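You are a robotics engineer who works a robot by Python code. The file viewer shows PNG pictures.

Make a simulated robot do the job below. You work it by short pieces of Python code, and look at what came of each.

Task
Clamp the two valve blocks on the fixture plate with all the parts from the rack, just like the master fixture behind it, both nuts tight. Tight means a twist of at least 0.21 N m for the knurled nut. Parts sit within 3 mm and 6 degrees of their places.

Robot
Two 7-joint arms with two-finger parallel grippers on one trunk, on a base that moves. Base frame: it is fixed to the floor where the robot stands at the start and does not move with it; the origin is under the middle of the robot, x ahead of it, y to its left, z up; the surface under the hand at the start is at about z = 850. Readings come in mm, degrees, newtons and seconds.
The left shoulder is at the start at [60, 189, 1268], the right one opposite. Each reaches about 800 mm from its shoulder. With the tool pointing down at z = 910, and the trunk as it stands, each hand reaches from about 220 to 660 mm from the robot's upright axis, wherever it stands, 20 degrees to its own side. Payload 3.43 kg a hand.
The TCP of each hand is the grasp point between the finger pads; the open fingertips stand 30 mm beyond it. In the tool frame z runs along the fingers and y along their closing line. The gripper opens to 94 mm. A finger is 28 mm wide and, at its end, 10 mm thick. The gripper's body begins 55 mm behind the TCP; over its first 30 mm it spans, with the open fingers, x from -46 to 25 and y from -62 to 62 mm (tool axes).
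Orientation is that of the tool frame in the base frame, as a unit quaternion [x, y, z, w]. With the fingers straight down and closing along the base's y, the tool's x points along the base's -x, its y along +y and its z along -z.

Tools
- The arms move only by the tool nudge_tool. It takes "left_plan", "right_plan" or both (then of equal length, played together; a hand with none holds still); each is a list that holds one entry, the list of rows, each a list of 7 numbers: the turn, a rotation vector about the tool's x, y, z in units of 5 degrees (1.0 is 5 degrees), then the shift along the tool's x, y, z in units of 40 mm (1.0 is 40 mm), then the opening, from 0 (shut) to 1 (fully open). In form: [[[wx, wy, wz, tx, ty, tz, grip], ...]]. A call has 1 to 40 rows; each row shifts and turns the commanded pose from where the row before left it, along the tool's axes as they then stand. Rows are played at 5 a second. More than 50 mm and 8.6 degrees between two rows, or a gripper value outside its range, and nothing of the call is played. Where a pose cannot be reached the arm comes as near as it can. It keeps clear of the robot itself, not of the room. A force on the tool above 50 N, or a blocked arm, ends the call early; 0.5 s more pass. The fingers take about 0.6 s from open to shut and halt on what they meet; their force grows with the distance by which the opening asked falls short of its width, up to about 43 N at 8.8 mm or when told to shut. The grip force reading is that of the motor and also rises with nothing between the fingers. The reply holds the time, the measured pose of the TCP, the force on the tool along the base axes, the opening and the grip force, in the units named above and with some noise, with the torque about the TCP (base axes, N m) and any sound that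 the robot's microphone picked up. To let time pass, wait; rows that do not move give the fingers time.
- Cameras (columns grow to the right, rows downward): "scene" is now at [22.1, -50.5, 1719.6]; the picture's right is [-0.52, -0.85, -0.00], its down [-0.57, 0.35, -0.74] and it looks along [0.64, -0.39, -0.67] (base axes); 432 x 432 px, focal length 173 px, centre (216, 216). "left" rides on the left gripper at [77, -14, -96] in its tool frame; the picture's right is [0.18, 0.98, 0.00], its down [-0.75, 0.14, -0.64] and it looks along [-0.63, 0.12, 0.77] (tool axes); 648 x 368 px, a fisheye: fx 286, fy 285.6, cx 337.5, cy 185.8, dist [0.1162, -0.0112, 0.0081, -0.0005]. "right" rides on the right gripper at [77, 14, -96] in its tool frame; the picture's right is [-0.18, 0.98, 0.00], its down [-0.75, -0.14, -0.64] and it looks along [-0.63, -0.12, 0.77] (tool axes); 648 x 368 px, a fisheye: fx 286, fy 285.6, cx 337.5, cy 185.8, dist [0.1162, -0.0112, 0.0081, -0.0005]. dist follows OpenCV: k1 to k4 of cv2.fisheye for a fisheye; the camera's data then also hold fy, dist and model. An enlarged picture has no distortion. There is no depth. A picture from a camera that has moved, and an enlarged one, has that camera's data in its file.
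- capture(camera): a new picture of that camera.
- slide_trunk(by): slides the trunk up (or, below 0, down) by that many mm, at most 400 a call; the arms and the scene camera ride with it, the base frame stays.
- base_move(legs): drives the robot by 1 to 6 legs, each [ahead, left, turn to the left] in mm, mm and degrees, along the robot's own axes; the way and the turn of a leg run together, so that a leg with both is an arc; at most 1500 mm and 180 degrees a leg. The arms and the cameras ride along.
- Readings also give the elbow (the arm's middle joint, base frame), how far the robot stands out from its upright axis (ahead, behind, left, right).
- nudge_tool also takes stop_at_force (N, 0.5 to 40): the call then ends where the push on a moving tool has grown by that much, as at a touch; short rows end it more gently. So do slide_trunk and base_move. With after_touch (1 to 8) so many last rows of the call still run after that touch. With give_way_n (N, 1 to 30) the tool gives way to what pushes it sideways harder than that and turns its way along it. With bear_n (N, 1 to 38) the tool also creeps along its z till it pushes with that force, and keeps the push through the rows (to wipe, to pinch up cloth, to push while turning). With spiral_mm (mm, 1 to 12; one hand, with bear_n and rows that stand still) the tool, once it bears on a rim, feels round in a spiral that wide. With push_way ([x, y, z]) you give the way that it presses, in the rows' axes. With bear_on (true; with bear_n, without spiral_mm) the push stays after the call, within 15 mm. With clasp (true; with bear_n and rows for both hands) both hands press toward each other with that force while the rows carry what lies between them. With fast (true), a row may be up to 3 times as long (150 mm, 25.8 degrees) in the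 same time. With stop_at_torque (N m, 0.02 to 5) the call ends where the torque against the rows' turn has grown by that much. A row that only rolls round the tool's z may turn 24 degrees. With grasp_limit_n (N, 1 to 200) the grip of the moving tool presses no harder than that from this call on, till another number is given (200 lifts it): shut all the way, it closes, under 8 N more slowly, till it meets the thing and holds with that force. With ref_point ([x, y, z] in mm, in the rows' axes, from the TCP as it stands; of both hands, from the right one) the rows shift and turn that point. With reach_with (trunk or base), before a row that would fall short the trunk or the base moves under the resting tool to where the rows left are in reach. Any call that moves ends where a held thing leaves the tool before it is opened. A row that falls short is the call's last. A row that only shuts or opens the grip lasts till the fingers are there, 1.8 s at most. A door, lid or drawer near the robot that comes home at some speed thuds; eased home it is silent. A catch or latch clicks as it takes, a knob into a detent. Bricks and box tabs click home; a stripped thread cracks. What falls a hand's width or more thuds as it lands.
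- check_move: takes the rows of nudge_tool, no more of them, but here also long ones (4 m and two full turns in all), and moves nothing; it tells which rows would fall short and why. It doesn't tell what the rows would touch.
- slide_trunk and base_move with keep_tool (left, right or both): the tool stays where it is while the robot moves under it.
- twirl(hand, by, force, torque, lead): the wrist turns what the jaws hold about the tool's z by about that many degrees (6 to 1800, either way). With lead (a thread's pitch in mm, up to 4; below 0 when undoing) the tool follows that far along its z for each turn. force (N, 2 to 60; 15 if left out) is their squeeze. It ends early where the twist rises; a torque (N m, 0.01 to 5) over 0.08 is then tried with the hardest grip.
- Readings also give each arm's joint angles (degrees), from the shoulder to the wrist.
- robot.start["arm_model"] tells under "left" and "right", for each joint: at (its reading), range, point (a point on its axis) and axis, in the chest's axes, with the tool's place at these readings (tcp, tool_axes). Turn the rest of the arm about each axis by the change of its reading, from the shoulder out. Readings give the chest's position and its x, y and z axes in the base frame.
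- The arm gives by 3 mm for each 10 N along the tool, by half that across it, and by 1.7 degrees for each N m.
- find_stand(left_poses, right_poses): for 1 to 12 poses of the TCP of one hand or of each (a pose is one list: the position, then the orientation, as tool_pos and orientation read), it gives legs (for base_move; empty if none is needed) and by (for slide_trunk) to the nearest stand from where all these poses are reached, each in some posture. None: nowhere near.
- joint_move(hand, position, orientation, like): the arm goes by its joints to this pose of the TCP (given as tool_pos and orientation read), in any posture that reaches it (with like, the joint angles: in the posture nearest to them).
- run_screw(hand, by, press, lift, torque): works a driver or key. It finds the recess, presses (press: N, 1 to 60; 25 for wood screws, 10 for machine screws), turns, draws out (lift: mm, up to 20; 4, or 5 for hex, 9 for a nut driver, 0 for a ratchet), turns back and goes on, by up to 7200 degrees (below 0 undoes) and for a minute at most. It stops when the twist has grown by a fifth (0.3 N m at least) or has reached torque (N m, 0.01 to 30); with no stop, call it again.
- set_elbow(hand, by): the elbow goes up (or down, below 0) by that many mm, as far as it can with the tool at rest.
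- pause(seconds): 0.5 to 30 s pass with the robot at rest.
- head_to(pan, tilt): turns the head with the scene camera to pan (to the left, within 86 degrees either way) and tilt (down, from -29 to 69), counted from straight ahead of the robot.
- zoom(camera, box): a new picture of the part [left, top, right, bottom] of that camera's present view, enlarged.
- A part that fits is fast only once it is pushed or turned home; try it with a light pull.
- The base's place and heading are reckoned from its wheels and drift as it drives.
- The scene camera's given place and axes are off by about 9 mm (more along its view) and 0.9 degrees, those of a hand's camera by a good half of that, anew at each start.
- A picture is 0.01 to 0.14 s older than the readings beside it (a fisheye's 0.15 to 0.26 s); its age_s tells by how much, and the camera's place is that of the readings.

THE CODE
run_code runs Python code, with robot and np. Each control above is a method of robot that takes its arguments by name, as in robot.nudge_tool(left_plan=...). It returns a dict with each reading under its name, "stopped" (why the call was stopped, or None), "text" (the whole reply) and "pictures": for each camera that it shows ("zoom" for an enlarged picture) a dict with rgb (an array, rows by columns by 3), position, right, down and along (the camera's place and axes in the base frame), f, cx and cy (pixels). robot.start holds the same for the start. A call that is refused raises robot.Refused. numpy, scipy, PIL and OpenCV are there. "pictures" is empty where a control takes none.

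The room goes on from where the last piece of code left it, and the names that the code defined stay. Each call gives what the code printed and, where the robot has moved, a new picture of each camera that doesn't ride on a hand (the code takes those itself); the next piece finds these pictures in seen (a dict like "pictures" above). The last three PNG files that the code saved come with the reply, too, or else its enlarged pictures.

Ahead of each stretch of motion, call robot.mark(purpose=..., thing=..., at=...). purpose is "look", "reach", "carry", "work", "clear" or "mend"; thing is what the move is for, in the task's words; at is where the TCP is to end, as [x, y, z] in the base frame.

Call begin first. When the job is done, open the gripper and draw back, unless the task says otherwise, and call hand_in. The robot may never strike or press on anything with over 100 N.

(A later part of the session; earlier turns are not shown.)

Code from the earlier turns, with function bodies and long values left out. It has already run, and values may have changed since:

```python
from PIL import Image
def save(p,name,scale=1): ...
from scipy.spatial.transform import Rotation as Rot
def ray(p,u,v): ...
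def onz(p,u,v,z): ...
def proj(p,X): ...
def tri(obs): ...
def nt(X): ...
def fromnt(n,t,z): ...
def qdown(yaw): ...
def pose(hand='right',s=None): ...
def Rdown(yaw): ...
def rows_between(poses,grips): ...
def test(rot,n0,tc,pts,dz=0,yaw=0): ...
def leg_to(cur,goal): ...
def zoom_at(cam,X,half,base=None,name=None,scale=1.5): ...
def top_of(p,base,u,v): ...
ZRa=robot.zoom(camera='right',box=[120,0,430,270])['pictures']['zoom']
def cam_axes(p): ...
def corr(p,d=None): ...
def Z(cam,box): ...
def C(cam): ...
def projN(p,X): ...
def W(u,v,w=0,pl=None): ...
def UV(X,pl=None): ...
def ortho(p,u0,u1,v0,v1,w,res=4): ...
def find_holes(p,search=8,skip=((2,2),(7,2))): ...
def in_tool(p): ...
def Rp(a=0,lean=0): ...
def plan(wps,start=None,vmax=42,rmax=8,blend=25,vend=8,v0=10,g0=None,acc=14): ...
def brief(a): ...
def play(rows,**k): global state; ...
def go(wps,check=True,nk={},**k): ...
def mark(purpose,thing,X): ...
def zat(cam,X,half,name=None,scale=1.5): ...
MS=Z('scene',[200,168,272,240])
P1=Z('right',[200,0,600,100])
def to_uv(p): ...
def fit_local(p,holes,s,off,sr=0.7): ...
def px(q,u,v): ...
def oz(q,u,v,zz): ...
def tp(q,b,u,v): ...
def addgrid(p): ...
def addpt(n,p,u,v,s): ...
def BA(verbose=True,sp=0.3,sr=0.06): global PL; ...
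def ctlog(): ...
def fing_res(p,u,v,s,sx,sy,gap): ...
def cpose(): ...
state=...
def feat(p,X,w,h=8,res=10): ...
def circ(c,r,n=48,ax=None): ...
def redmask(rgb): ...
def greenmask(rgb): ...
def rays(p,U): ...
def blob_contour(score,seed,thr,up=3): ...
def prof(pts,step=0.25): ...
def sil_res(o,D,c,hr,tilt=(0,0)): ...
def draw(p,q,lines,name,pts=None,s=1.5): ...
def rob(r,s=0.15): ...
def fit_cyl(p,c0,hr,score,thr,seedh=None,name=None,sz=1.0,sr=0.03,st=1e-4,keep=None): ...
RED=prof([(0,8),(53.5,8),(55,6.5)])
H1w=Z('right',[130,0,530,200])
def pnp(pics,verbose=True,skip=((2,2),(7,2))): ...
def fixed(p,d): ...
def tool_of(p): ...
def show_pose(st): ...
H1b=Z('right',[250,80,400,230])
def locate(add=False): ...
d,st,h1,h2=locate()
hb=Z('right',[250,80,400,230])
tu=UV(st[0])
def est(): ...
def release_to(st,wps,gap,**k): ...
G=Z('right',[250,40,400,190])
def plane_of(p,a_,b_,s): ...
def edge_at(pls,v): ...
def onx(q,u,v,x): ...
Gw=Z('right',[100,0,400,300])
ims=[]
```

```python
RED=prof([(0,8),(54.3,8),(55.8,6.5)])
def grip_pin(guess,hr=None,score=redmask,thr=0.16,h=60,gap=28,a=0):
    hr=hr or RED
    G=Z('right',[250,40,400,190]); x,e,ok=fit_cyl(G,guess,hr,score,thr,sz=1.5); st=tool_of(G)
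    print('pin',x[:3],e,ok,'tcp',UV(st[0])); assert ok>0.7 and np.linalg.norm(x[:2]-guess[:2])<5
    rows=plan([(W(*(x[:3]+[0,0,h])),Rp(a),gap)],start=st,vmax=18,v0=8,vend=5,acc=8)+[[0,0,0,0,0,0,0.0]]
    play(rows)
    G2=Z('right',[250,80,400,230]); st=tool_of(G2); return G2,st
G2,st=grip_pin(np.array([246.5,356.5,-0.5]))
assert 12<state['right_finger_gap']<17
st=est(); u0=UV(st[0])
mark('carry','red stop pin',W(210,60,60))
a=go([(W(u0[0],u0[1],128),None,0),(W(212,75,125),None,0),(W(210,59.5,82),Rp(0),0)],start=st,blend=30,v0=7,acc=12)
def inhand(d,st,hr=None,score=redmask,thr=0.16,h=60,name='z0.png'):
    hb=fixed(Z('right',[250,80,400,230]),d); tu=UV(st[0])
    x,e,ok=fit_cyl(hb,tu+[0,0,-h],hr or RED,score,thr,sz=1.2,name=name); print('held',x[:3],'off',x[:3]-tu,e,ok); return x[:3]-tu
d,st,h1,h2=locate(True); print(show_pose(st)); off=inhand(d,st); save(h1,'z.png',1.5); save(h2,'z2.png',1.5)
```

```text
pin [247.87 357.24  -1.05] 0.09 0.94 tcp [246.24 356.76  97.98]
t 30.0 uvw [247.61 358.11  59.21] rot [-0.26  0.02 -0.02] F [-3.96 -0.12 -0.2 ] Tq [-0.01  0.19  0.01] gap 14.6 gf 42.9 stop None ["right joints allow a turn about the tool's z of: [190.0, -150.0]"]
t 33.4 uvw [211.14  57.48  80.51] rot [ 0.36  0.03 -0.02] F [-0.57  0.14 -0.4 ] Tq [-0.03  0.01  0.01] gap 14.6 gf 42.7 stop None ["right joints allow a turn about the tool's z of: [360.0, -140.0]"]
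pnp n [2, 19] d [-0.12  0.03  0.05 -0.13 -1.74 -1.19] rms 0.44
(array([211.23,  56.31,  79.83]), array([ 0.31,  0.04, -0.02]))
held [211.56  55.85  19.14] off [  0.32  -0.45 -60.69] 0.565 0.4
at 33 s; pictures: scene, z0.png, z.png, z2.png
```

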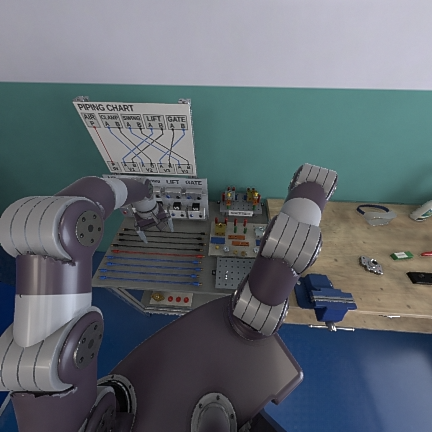

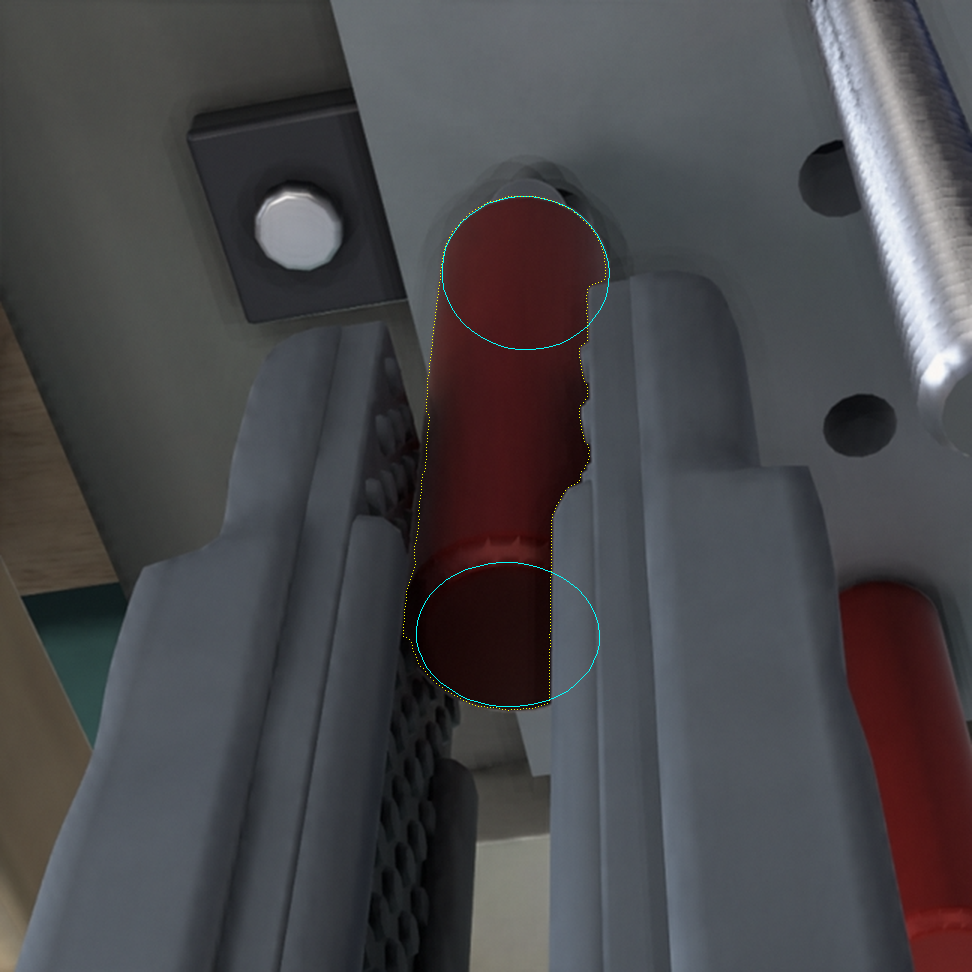

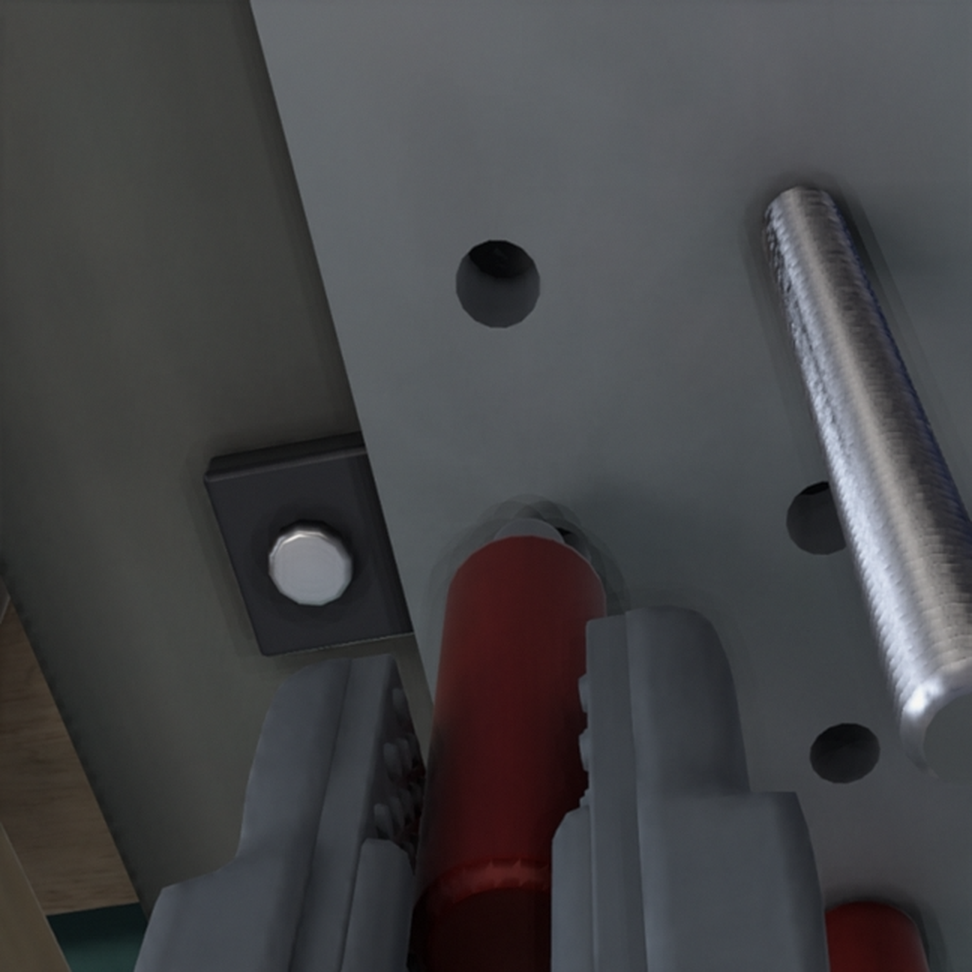

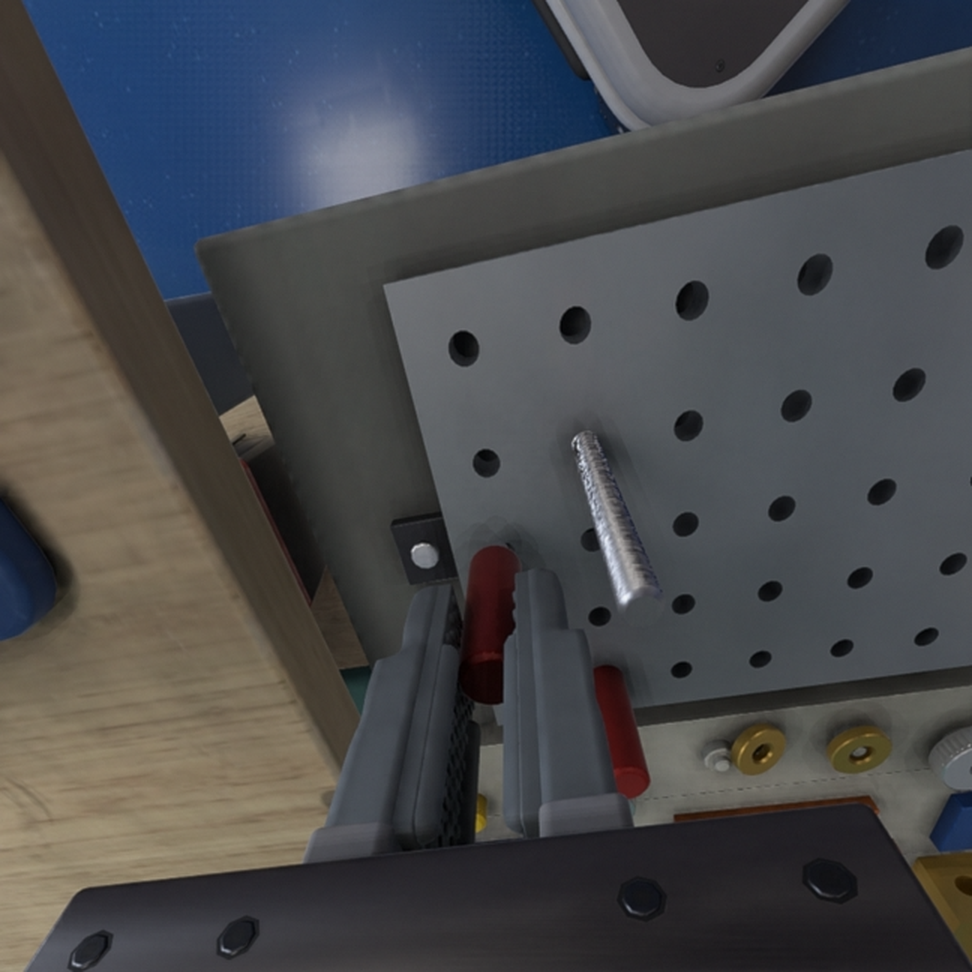

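```python
def insert(hole,off,st,a=0,hi=17,f=8,depth=-3):
    ot=st[1].inv().apply(W(*off)-W(0,0,0)); R_=Rp(a); ow=R_.apply(ot)
    p1=W(hole[0],hole[1],hi)-ow; p2=W(hole[0],hole[1],depth)-ow
    rows=plan([(p1,R_,0)],start=st,vmax=5,v0=4,vend=3)+plan([(p2,None,0)],start=(p1,R_),vmax=5,v0=2,vend=3,acc=2)
    play(rows,stop_at_force=f)
    d,st,h1,h2=locate(); print('foot at',UV(st[0]+st[1].apply(ot))); save(h1,'z.png',1.2)
    return d,st,UV(st[0]+st[1].apply(ot))
d,st,foot=insert((210,60),off,st)
```

```text
t 35.4 uvw [210.03  62.29  60.61] rot [ 0.19 -0.17 -0.02] F [2.55 1.83 0.7 ] Tq [ 0.04 -0.13 -0.02] gap 14.6 gf 42.9 stop None ["right joints allow a turn about the tool's z of: [360.0, -310.0]"]
pnp n [2, 17] d [-0.    0.05  0.11 -1.85 -1.83 -0.06] rms 0.51
foot at [209.75  60.72  -0.39]
at 35 s; pictures: scene, z.png
```

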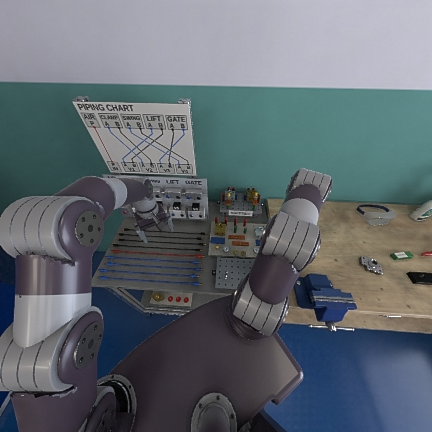

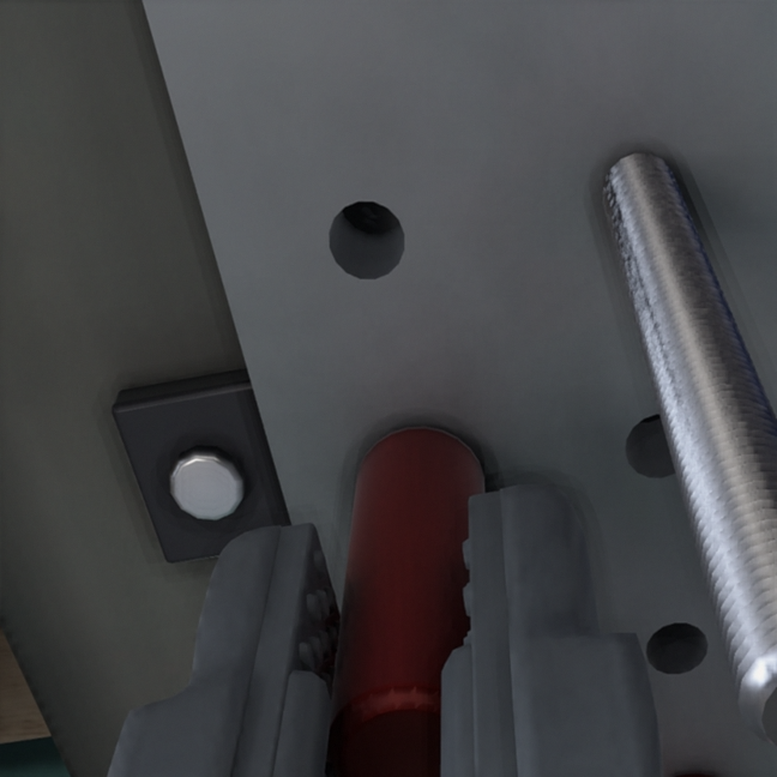

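```python
tu=UV(st[0])
mark('reach','red stop pin',W(133.5,356.5,59))
a=release_to(st,[(W(tu[0],tu[1],112),None,32),(W(133.5,356.5,98),Rp(0),34)],28,blend=20)
G2,st=grip_pin(np.array([133.5,356.5,-0.5]))
assert 12<state['right_finger_gap']<17
st=est(); u0=UV(st[0])
mark('carry','red stop pin',W(150,120,60))
a=go([(W(u0[0],u0[1],138),None,0),(W(147,135,125),Rp(-82),0),(W(149.5,121.5,82),Rp(-90),0)],start=st,blend=30,v0=7,acc=12,rmax=8.4)
d,st,h1,h2=locate(True); print(show_pose(st)); off=inhand(d,st); save(h1,'z.png',1.5); save(h2,'z2.png',1.5)
```

```text
t 38.6 uvw [132.43 359.01  96.31] rot [ 0.08  0.41 -0.02] F [ 0.63 -0.36  0.1 ] Tq [-0.06 -0.03  0.02] gap 33.4 gf 0.0 stop None ["right joints allow a turn about the tool's z of: [170.0, -160.0]"]
pin [134.46 358.48  -1.42] 0.045 1.0 tcp [133.76 358.75  96.31]
t 40.2 uvw [133.28 360.13  59.51] rot [-0.12 -0.3  -0.27] F [ 0.85 -0.15  0.1 ] Tq [ 0.02  0.02 -0.04] gap 14.4 gf 43.1 stop None ["right joints allow a turn about the tool's z of: [170.0, -160.0]"]
t 43.9 uvw [147.42 116.68  83.01] rot [ 0.12  0.05 89.93] F [ 0.36  0.63 -0.3 ] Tq [-0.01 -0.02 -0.04] gap 14.4 gf 43.3 stop None ["right joints allow a turn about the tool's z of: [250.0, -360.0]"]
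pnp n [4, 22] d [-0.08 -0.07 -0.09 -1.62 -0.49  1.36] rms 0.52
(array([147.48, 116.63,  82.11]), array([ 0.19,  0.2 , 89.97]))
held [144.88 116.53  21.6 ] off [ -2.6   -0.1  -60.52] 0.828 0.33
at 44 s; pictures: scene, z0.png, z.png, z2.png
```

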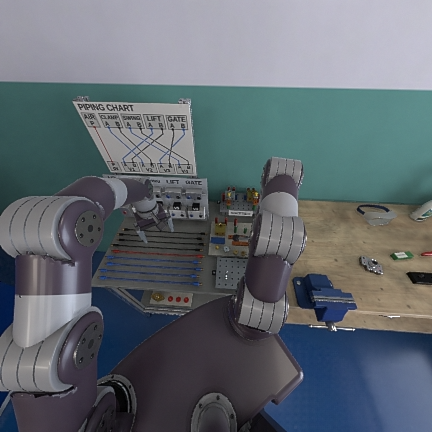

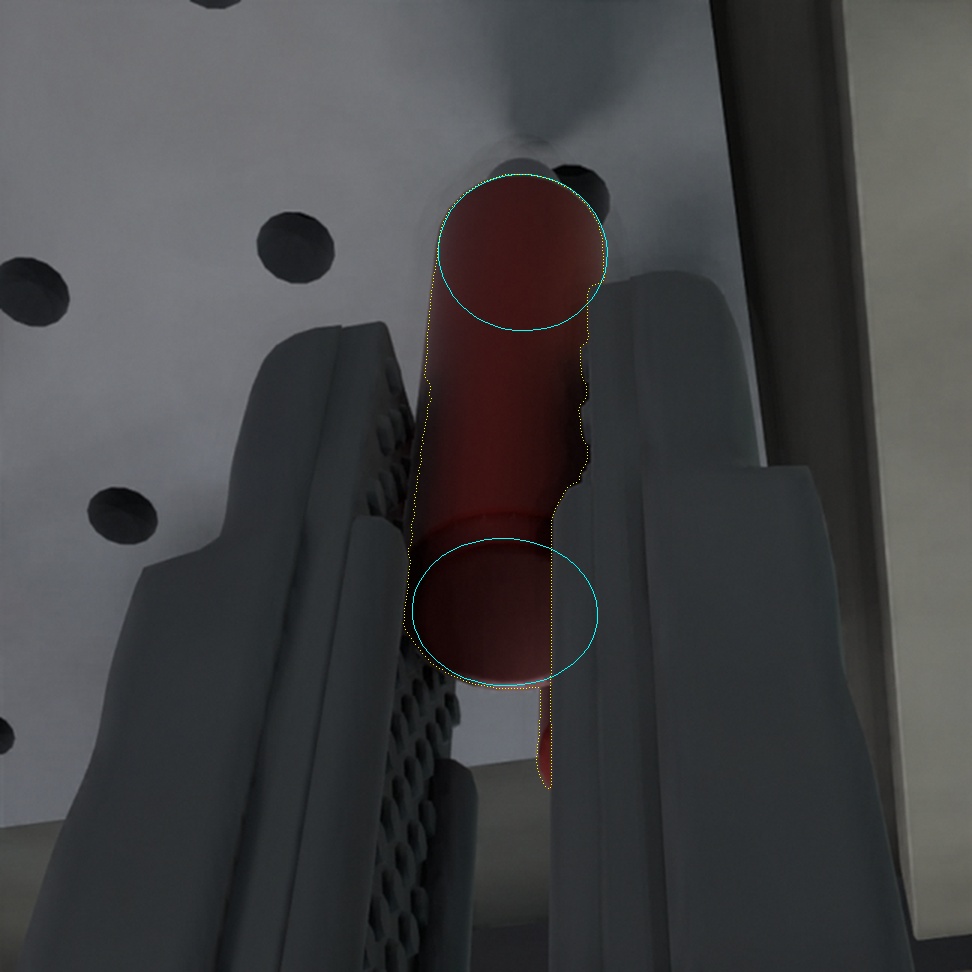

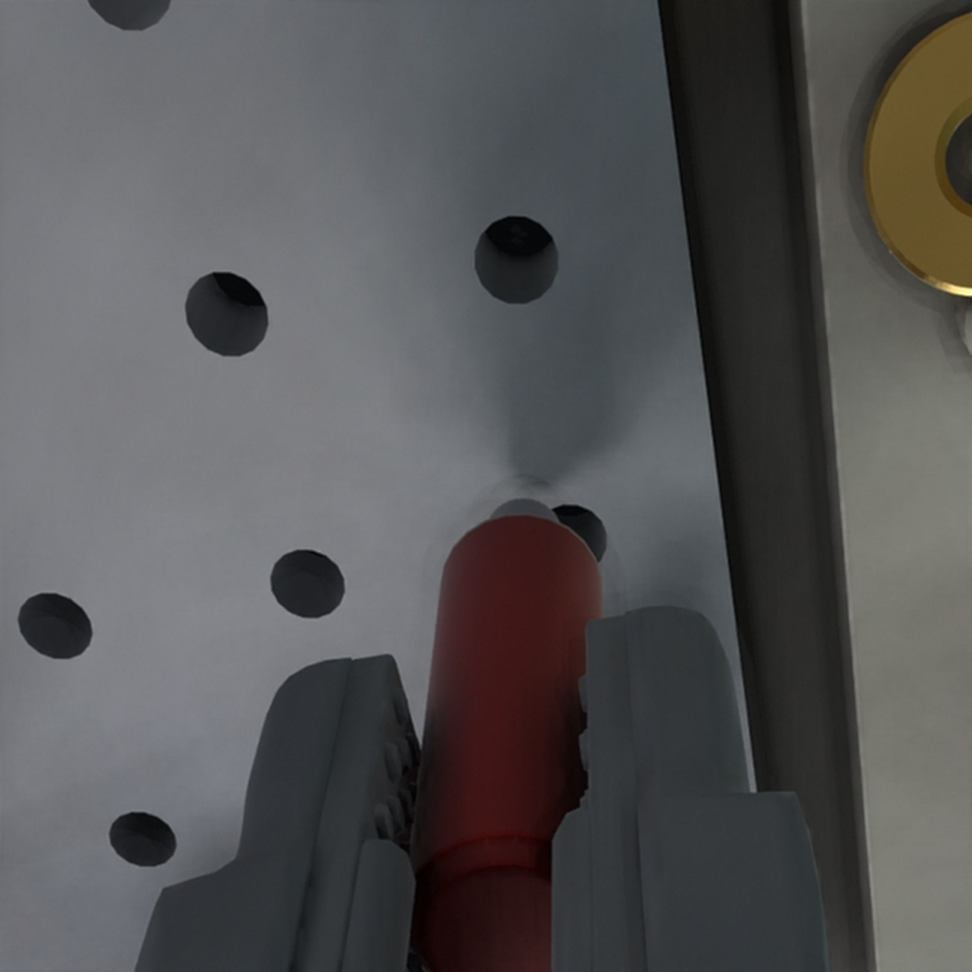

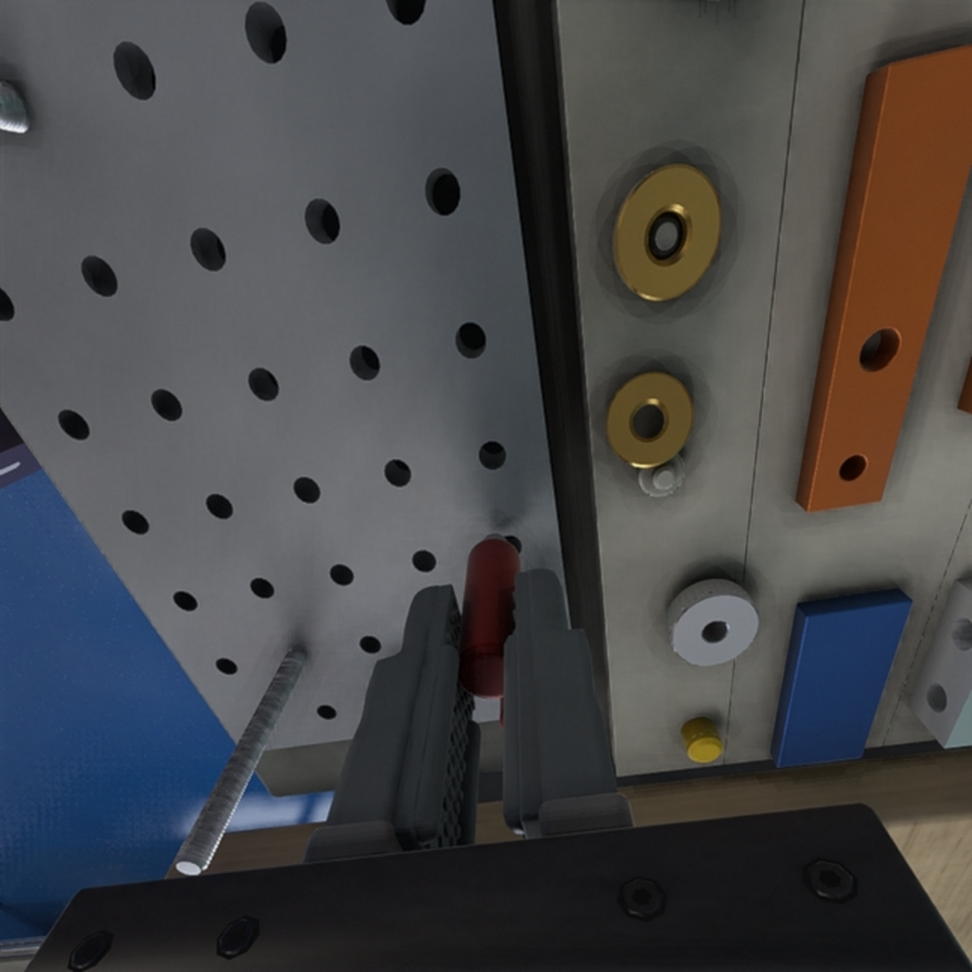

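```python
d,st,foot=insert((150,120),off,st,a=-90,hi=18,depth=-3.5)
```

```text
t 46.4 uvw [152.89 122.1   61.81] rot [ 0.07  0.17 89.83] F [-2.2  -1.05  0.  ] Tq [-0.08  0.06 -0.02] gap 14.4 gf 43.1 stop stopped in row 9 (right hand): the force on the tool changed by as much as was asked; the commanded pose now lies on the row's line, as far along as the tool got ["right joints allow a turn about the tool's z of: [250.0, -360.0]", "stopped in row 9 (right hand): the force on the tool changed by as much as was asked; the commanded pose now lies on the row's line, as far along as the tool got"]
pnp n [3, 19] d [-0.1  -0.06 -0.05 -1.08 -0.75  0.56] rms 0.48
foot at [151.11 120.51  -0.4 ]
at 46 s; pictures: scene, z.png
```

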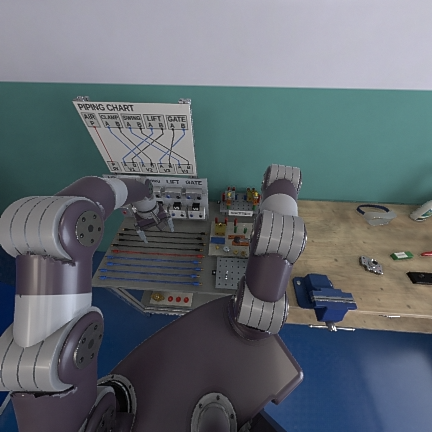

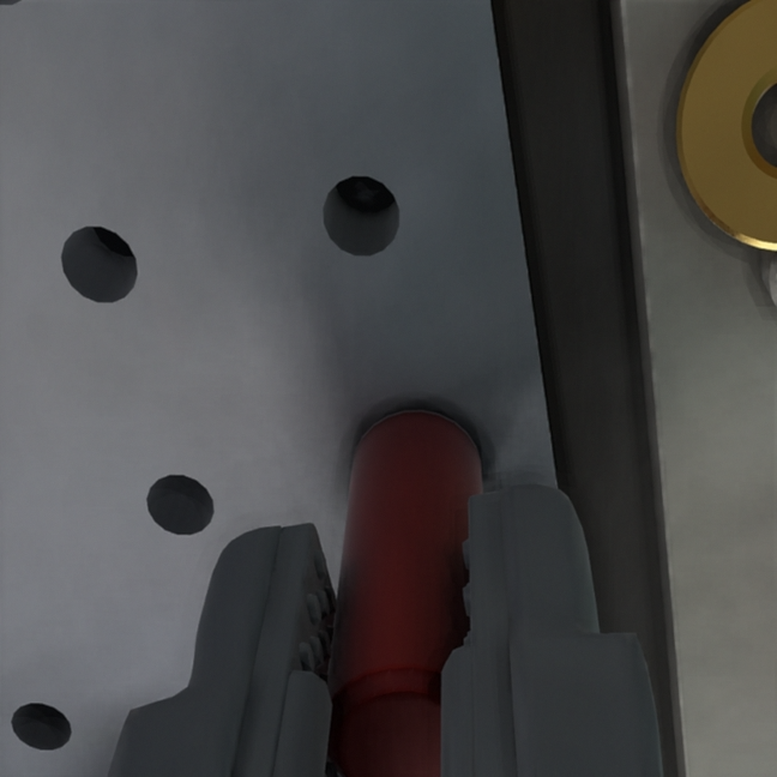

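```python
tu=UV(st[0])
mark('reach','red stop pin',W(77.3,357,59))
a=release_to(st,[(W(tu[0],tu[1],112),None,32),(W(77.3,356.5,100),Rp(0),34)],28,blend=20,rmax=8.4)
PV1=Z('right',[380,0,648,250]); save(PV1,'p1.png',1.6)
G2,st=grip_pin(np.array([77.3,357,-0.5]))
assert 12<state['right_finger_gap']<17
st=est(); u0=UV(st[0])
mark('carry','red stop pin',W(60,120,60))
a=go([(W(u0[0],u0[1],138),None,0),(W(61,140,125),None,0),(W(60.5,122,82),Rp(0),0)],start=st,blend=30,v0=7,acc=12,rmax=8.4)
d,st,h1,h2=locate(True); print(show_pose(st)); off=inhand(d,st); save(h2,'z2.png',1.5)
```

```text
t 50.3 uvw [ 77.7  358.55 102.11] rot [ 0.13 -0.32  0.24] F [-0.14  0.14  0.4 ] Tq [-0.05  0.05  0.01] gap 33.1 gf 0.0 stop None ["right joints allow a turn about the tool's z of: [170.0, -170.0]"]
pin [ 77.83 358.38  -0.51] 0.046 1.0 tcp [ 77.7  359.86 102.17]
t 52.2 uvw [ 78.61 357.35  57.91] rot [-0.34  0.23  0.09] F [-0.   -0.42  1.1 ] Tq [-0.01  0.04 -0.03] gap 14.2 gf 42.6 stop None ["right joints allow a turn about the tool's z of: [170.0, -170.0]"]
t 55.0 uvw [ 60.33 122.17  81.21] rot [ 0.45 -0.19  0.09] F [-0.14  0.   -0.3 ] Tq [-0.01 -0.01 -0.03] gap 14.1 gf 43.3 stop None ["right joints allow a turn about the tool's z of: [160.0, -340.0]"]
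pnp n [5, 24] d [ 0.04 -0.14  0.02 -1.62  0.37 -0.28] rms 0.52
(array([ 61.01, 122.02,  81.83]), array([ 0.34, -0.13,  0.16]))
held [ 61.54 121.85  20.98] off [  0.53  -0.17 -60.85] 0.714 0.4
at 55 s; pictures: scene, p1.png, z0.png, z2.png
```

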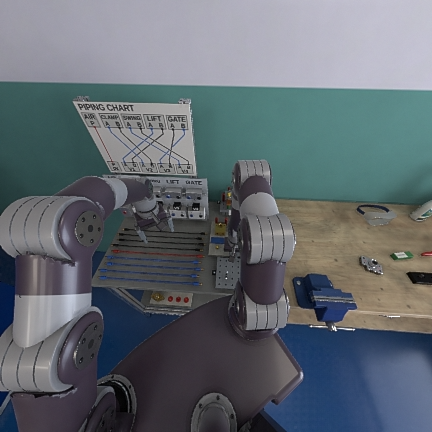

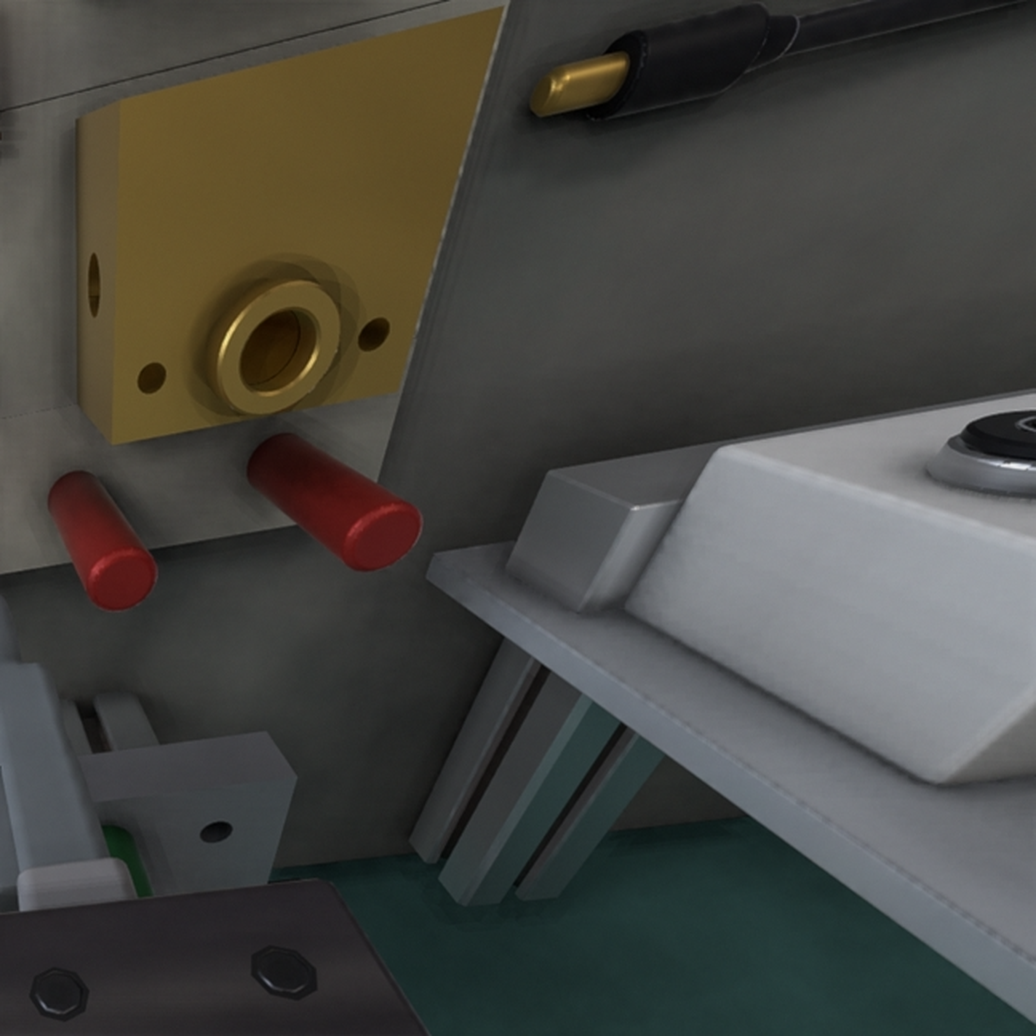

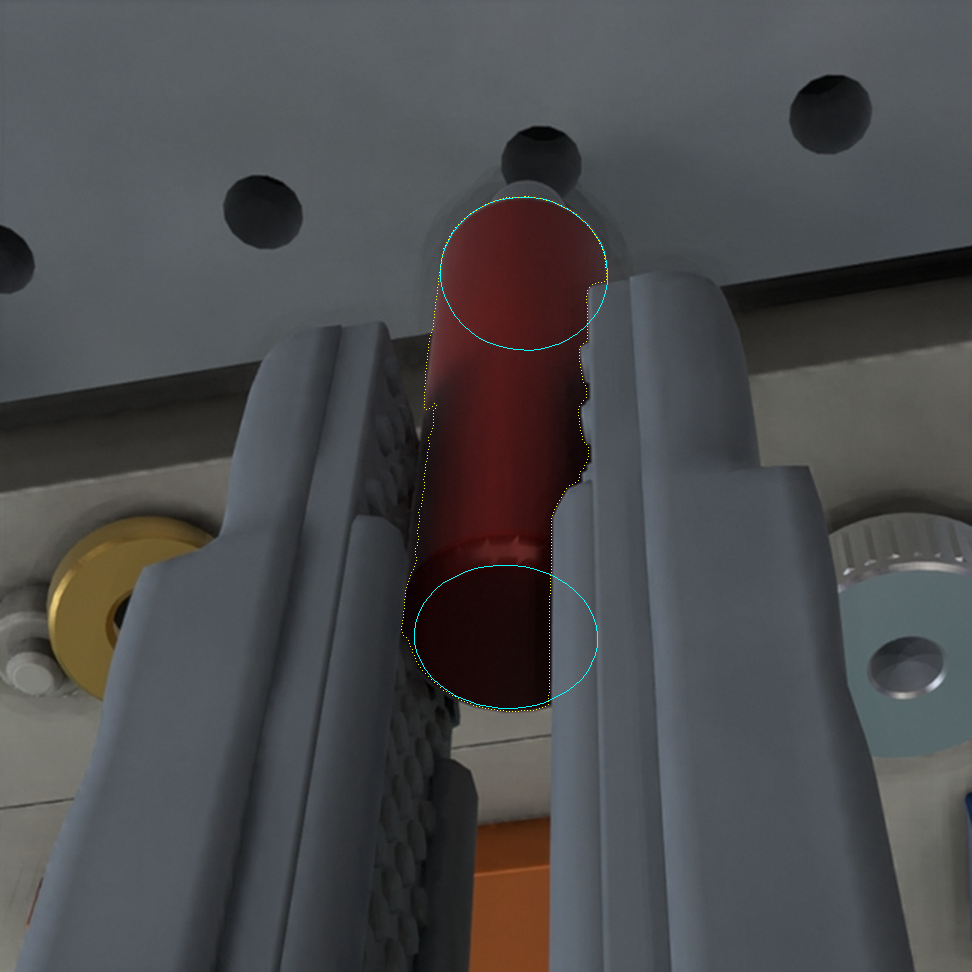

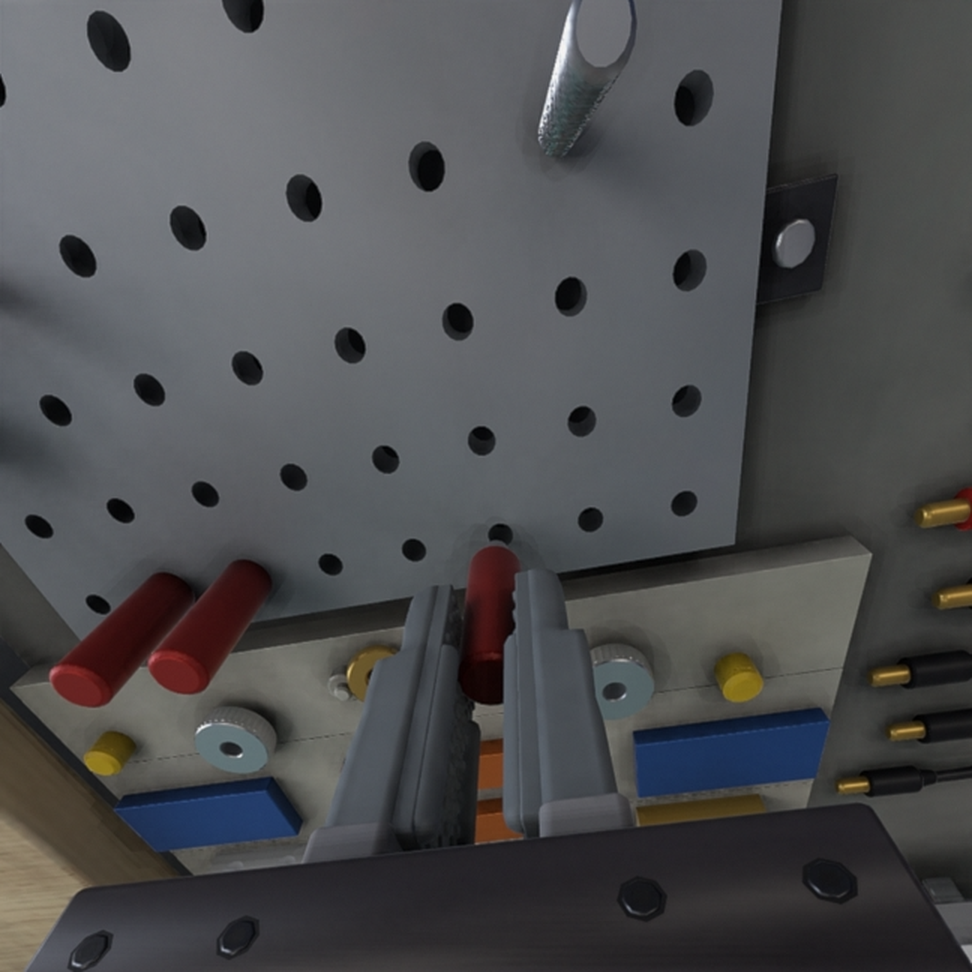

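```python
d,st,foot=insert((60,120),off,st,a=0,hi=17,depth=-3.5)
q=to_uv(corr(PV1)); s=1036/648
B=onz(q,436/s,553/s,-18); print('panel foot',B)
def onu(q,u,v,x): return onx(q,u,v,x)
print('panel edge',[onu(q,u/s,v/s,B[0]) for u,v in [(436,553),(1036,965)]])
qs=to_uv(MS); s2=1209/432
print('valve corner',tri([(q,721/s,449/s),(qs,78/s2,860/s2)]),tri([(q,638/s,508/s),(qs,108/s2,850/s2)]))
print('panel top',top_of(qs,onz(qs,146/s2,850/s2,-18),117/s2,177/s2),onz(qs,146/s2,850/s2,-18))
SV=zat('scene',W(-80,400,60),36,'z2.png',2)
```

```text
t 56.5 uvw [ 59.47 119.35  73.71] rot [-0.11 -0.04 -0.27] F [ 0.21 -0.5   3.  ] Tq [ 0.03 -0.06 -0.04] gap 14.1 gf 43.3 stop stopped in row 5 (right hand): the force on the tool changed by as much as was asked; the commanded pose now lies on the row's line, as far along as the tool got ["right joints allow a turn about the tool's z of: [330.0, -340.0]", "stopped in row 5 (right hand): the force on the tool changed by as much as was asked; the commanded pose now lies on the row's line, as far along as the tool got"]
pnp n [5, 23] d [ 0.01 -0.07  0.05  0.65 -0.58 -1.26] rms 0.49
foot at [ 59.2  118.38  12.21]
panel foot [-102.23  405.45  -18.  ]
panel edge [array([-102.23,  405.45,  -18.  ]), array([-102.23,  407.14,  137.34])]
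valve corner (array([-112.96,  356.09,   37.48]), [2.5, 2.5]) (array([-103.82,  367.08,   33.74]), [4.6, 4.6])
panel top [-92.71 403.98 298.  ] [-94.55 403.74 -18.  ]
at 57 s; pictures: scene, z.png, z2.png
```

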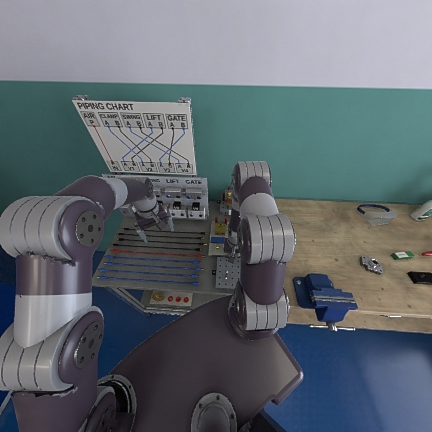

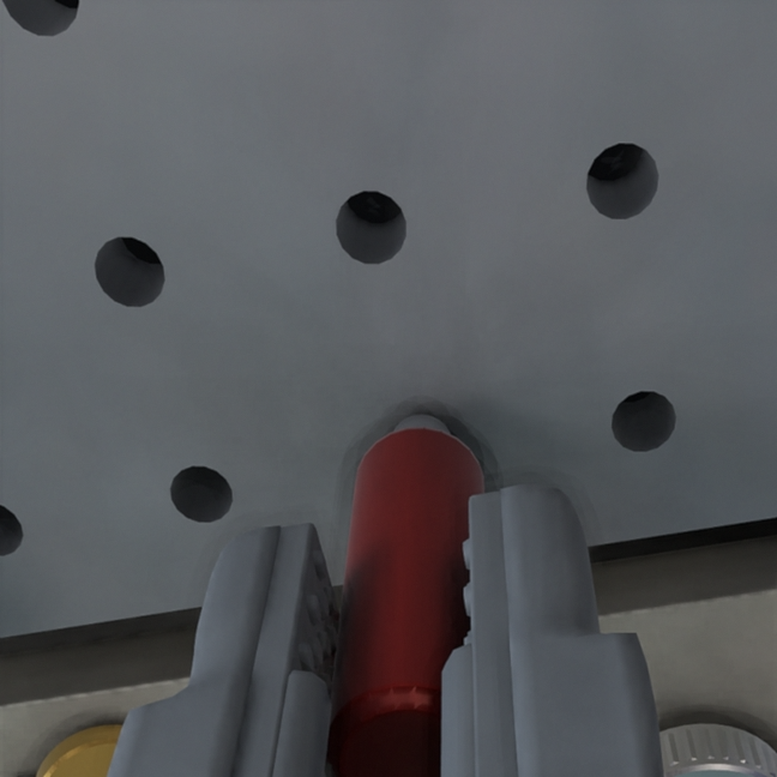

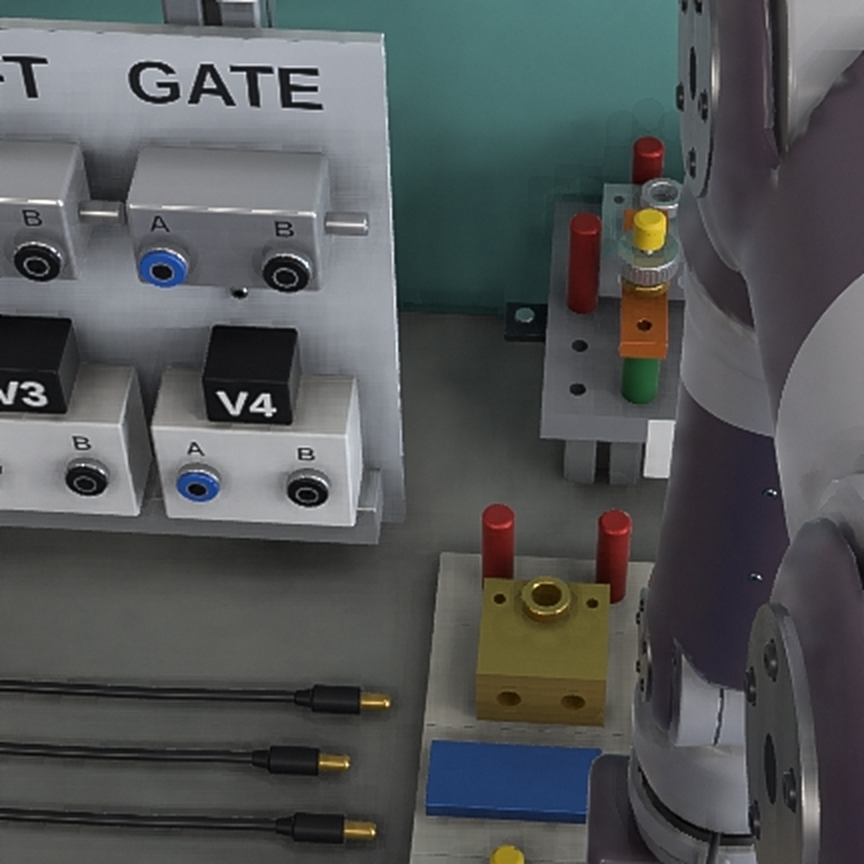

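```python
mark('mend','red stop pin',W(60,120,60))
off=inhand(d,st)
d,st,foot=insert((60,120),off,st,a=0,hi=float(foot[2]+0.8),depth=-3.5)
```

```text
held [ 59.16 118.05  12.82] off [ -0.04  -0.72 -60.24] 0.66 0.38
t 57.8 uvw [ 60.75 121.61  73.21] rot [-0.15  0.06 -0.27] F [-0.63  0.78 -0.7 ] Tq [0.07 0.03 0.03] gap 14.1 gf 43.7 stop stopped in row 4 (right hand): the force on the tool changed by as much as was asked; the commanded pose now lies on the row's line, as far along as the tool got ["right joints allow a turn about the tool's z of: [330.0, -340.0]", "stopped in row 4 (right hand): the force on the tool changed by as much as was asked; the commanded pose now lies on the row's line, as far along as the tool got"]
pnp n [5, 23] d [ 0.03 -0.    0.02 -1.03 -1.92 -0.93] rms 0.53
foot at [ 60.53 119.77  12.28]
at 58 s; pictures: scene, z0.png, z.png
```

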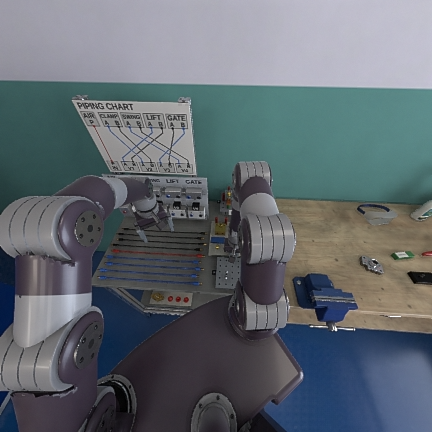

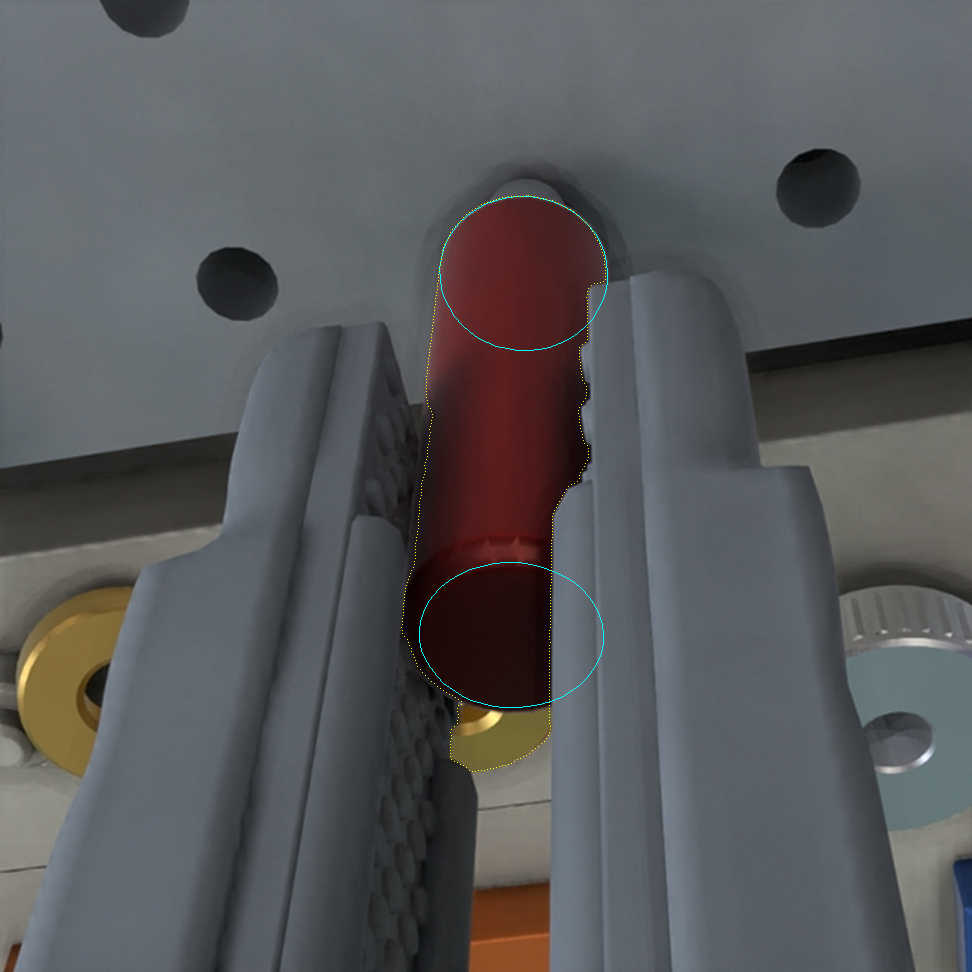

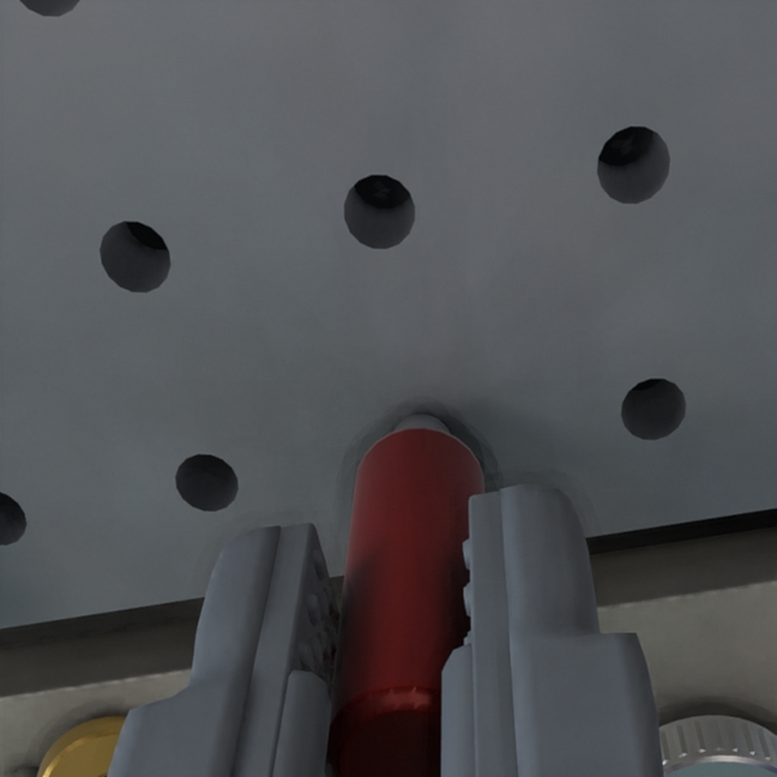

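```python
hz=fixed(Z('right',[310,85,360,135]),d); q=to_uv(corr(hz))
im=draw(hz,q,[circ([60,120,0],4.17)],None,s=1.5); 
arr=np.array(im).astype(float); Image.fromarray(np.clip(arr*1.8,0,255).astype(np.uint8)).save('z.png')
Image.fromarray(np.clip(ortho(hz,50,70,110,130,0,40)*2.0,0,255).astype(np.uint8)).save('z2.png')
```

```text
at 58 s; pictures: z.png, z2.png
```

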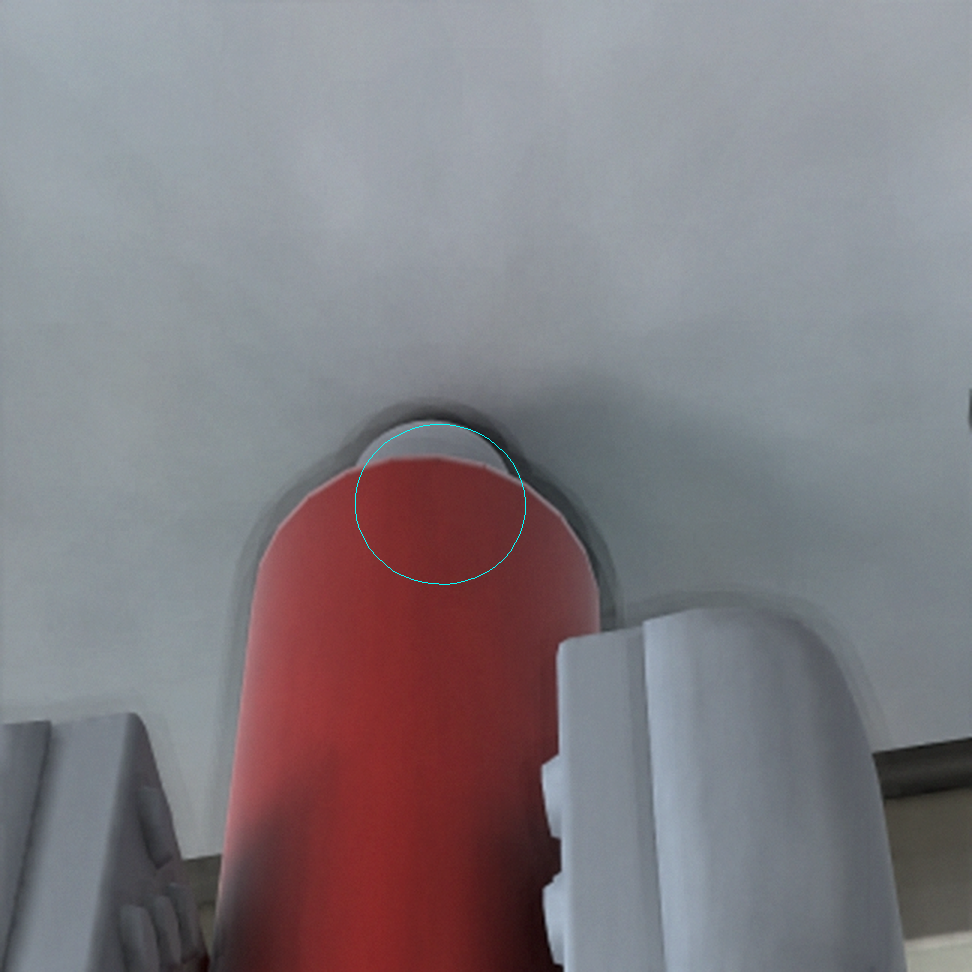

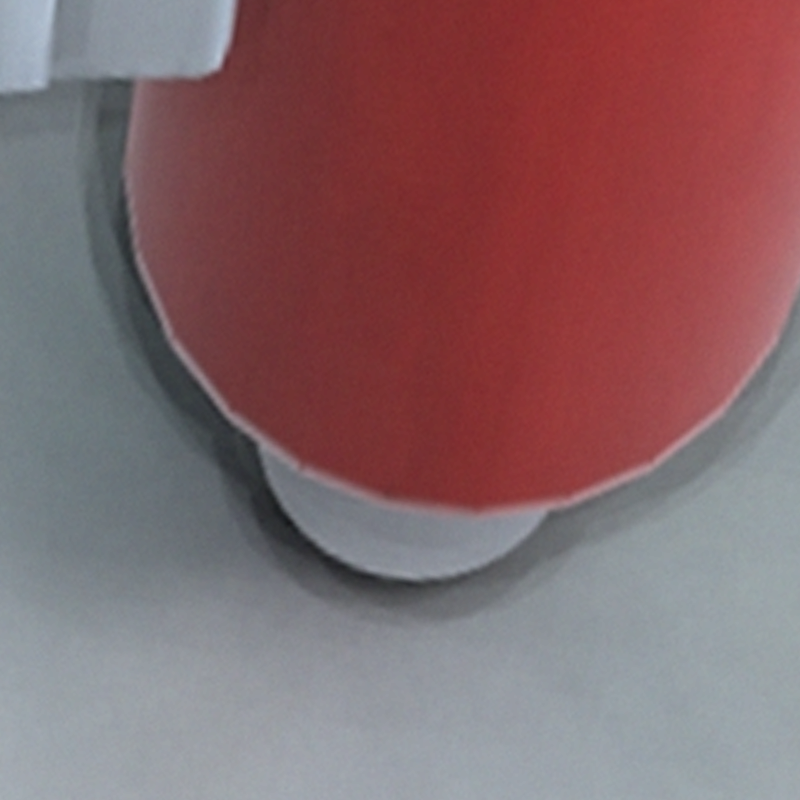

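```python
a=play([[0,0,0,0,0,0,0.0]]*3,bear_n=8,spiral_mm=2)
d,st,h1,h2=locate(); print(show_pose(st),UV(st[0])+off); save(h1,'z.png',1.2)
```

```text
t 76.0 uvw [ 59.06 123.45  60.81] rot [1.04 0.19 0.24] F [5.45 1.74 6.2 ] Tq [ 0.18 -0.27 -0.01] gap 14.1 gf 43.0 stop None ["right joints allow a turn about the tool's z of: [160.0, -340.0]", 'the right tool went since the first touch: [-0.8, 1.9, 0.3]']
pnp n [5, 21] d [ 0.26 -0.83  0.61  1.47 -1.14 -0.56] rms 1.06
(array([ 58.41, 122.05,  59.58]), array([1.2 , 0.33, 1.24])) [ 58.37 121.33  -0.67]
at 76 s; pictures: scene, z.png
```

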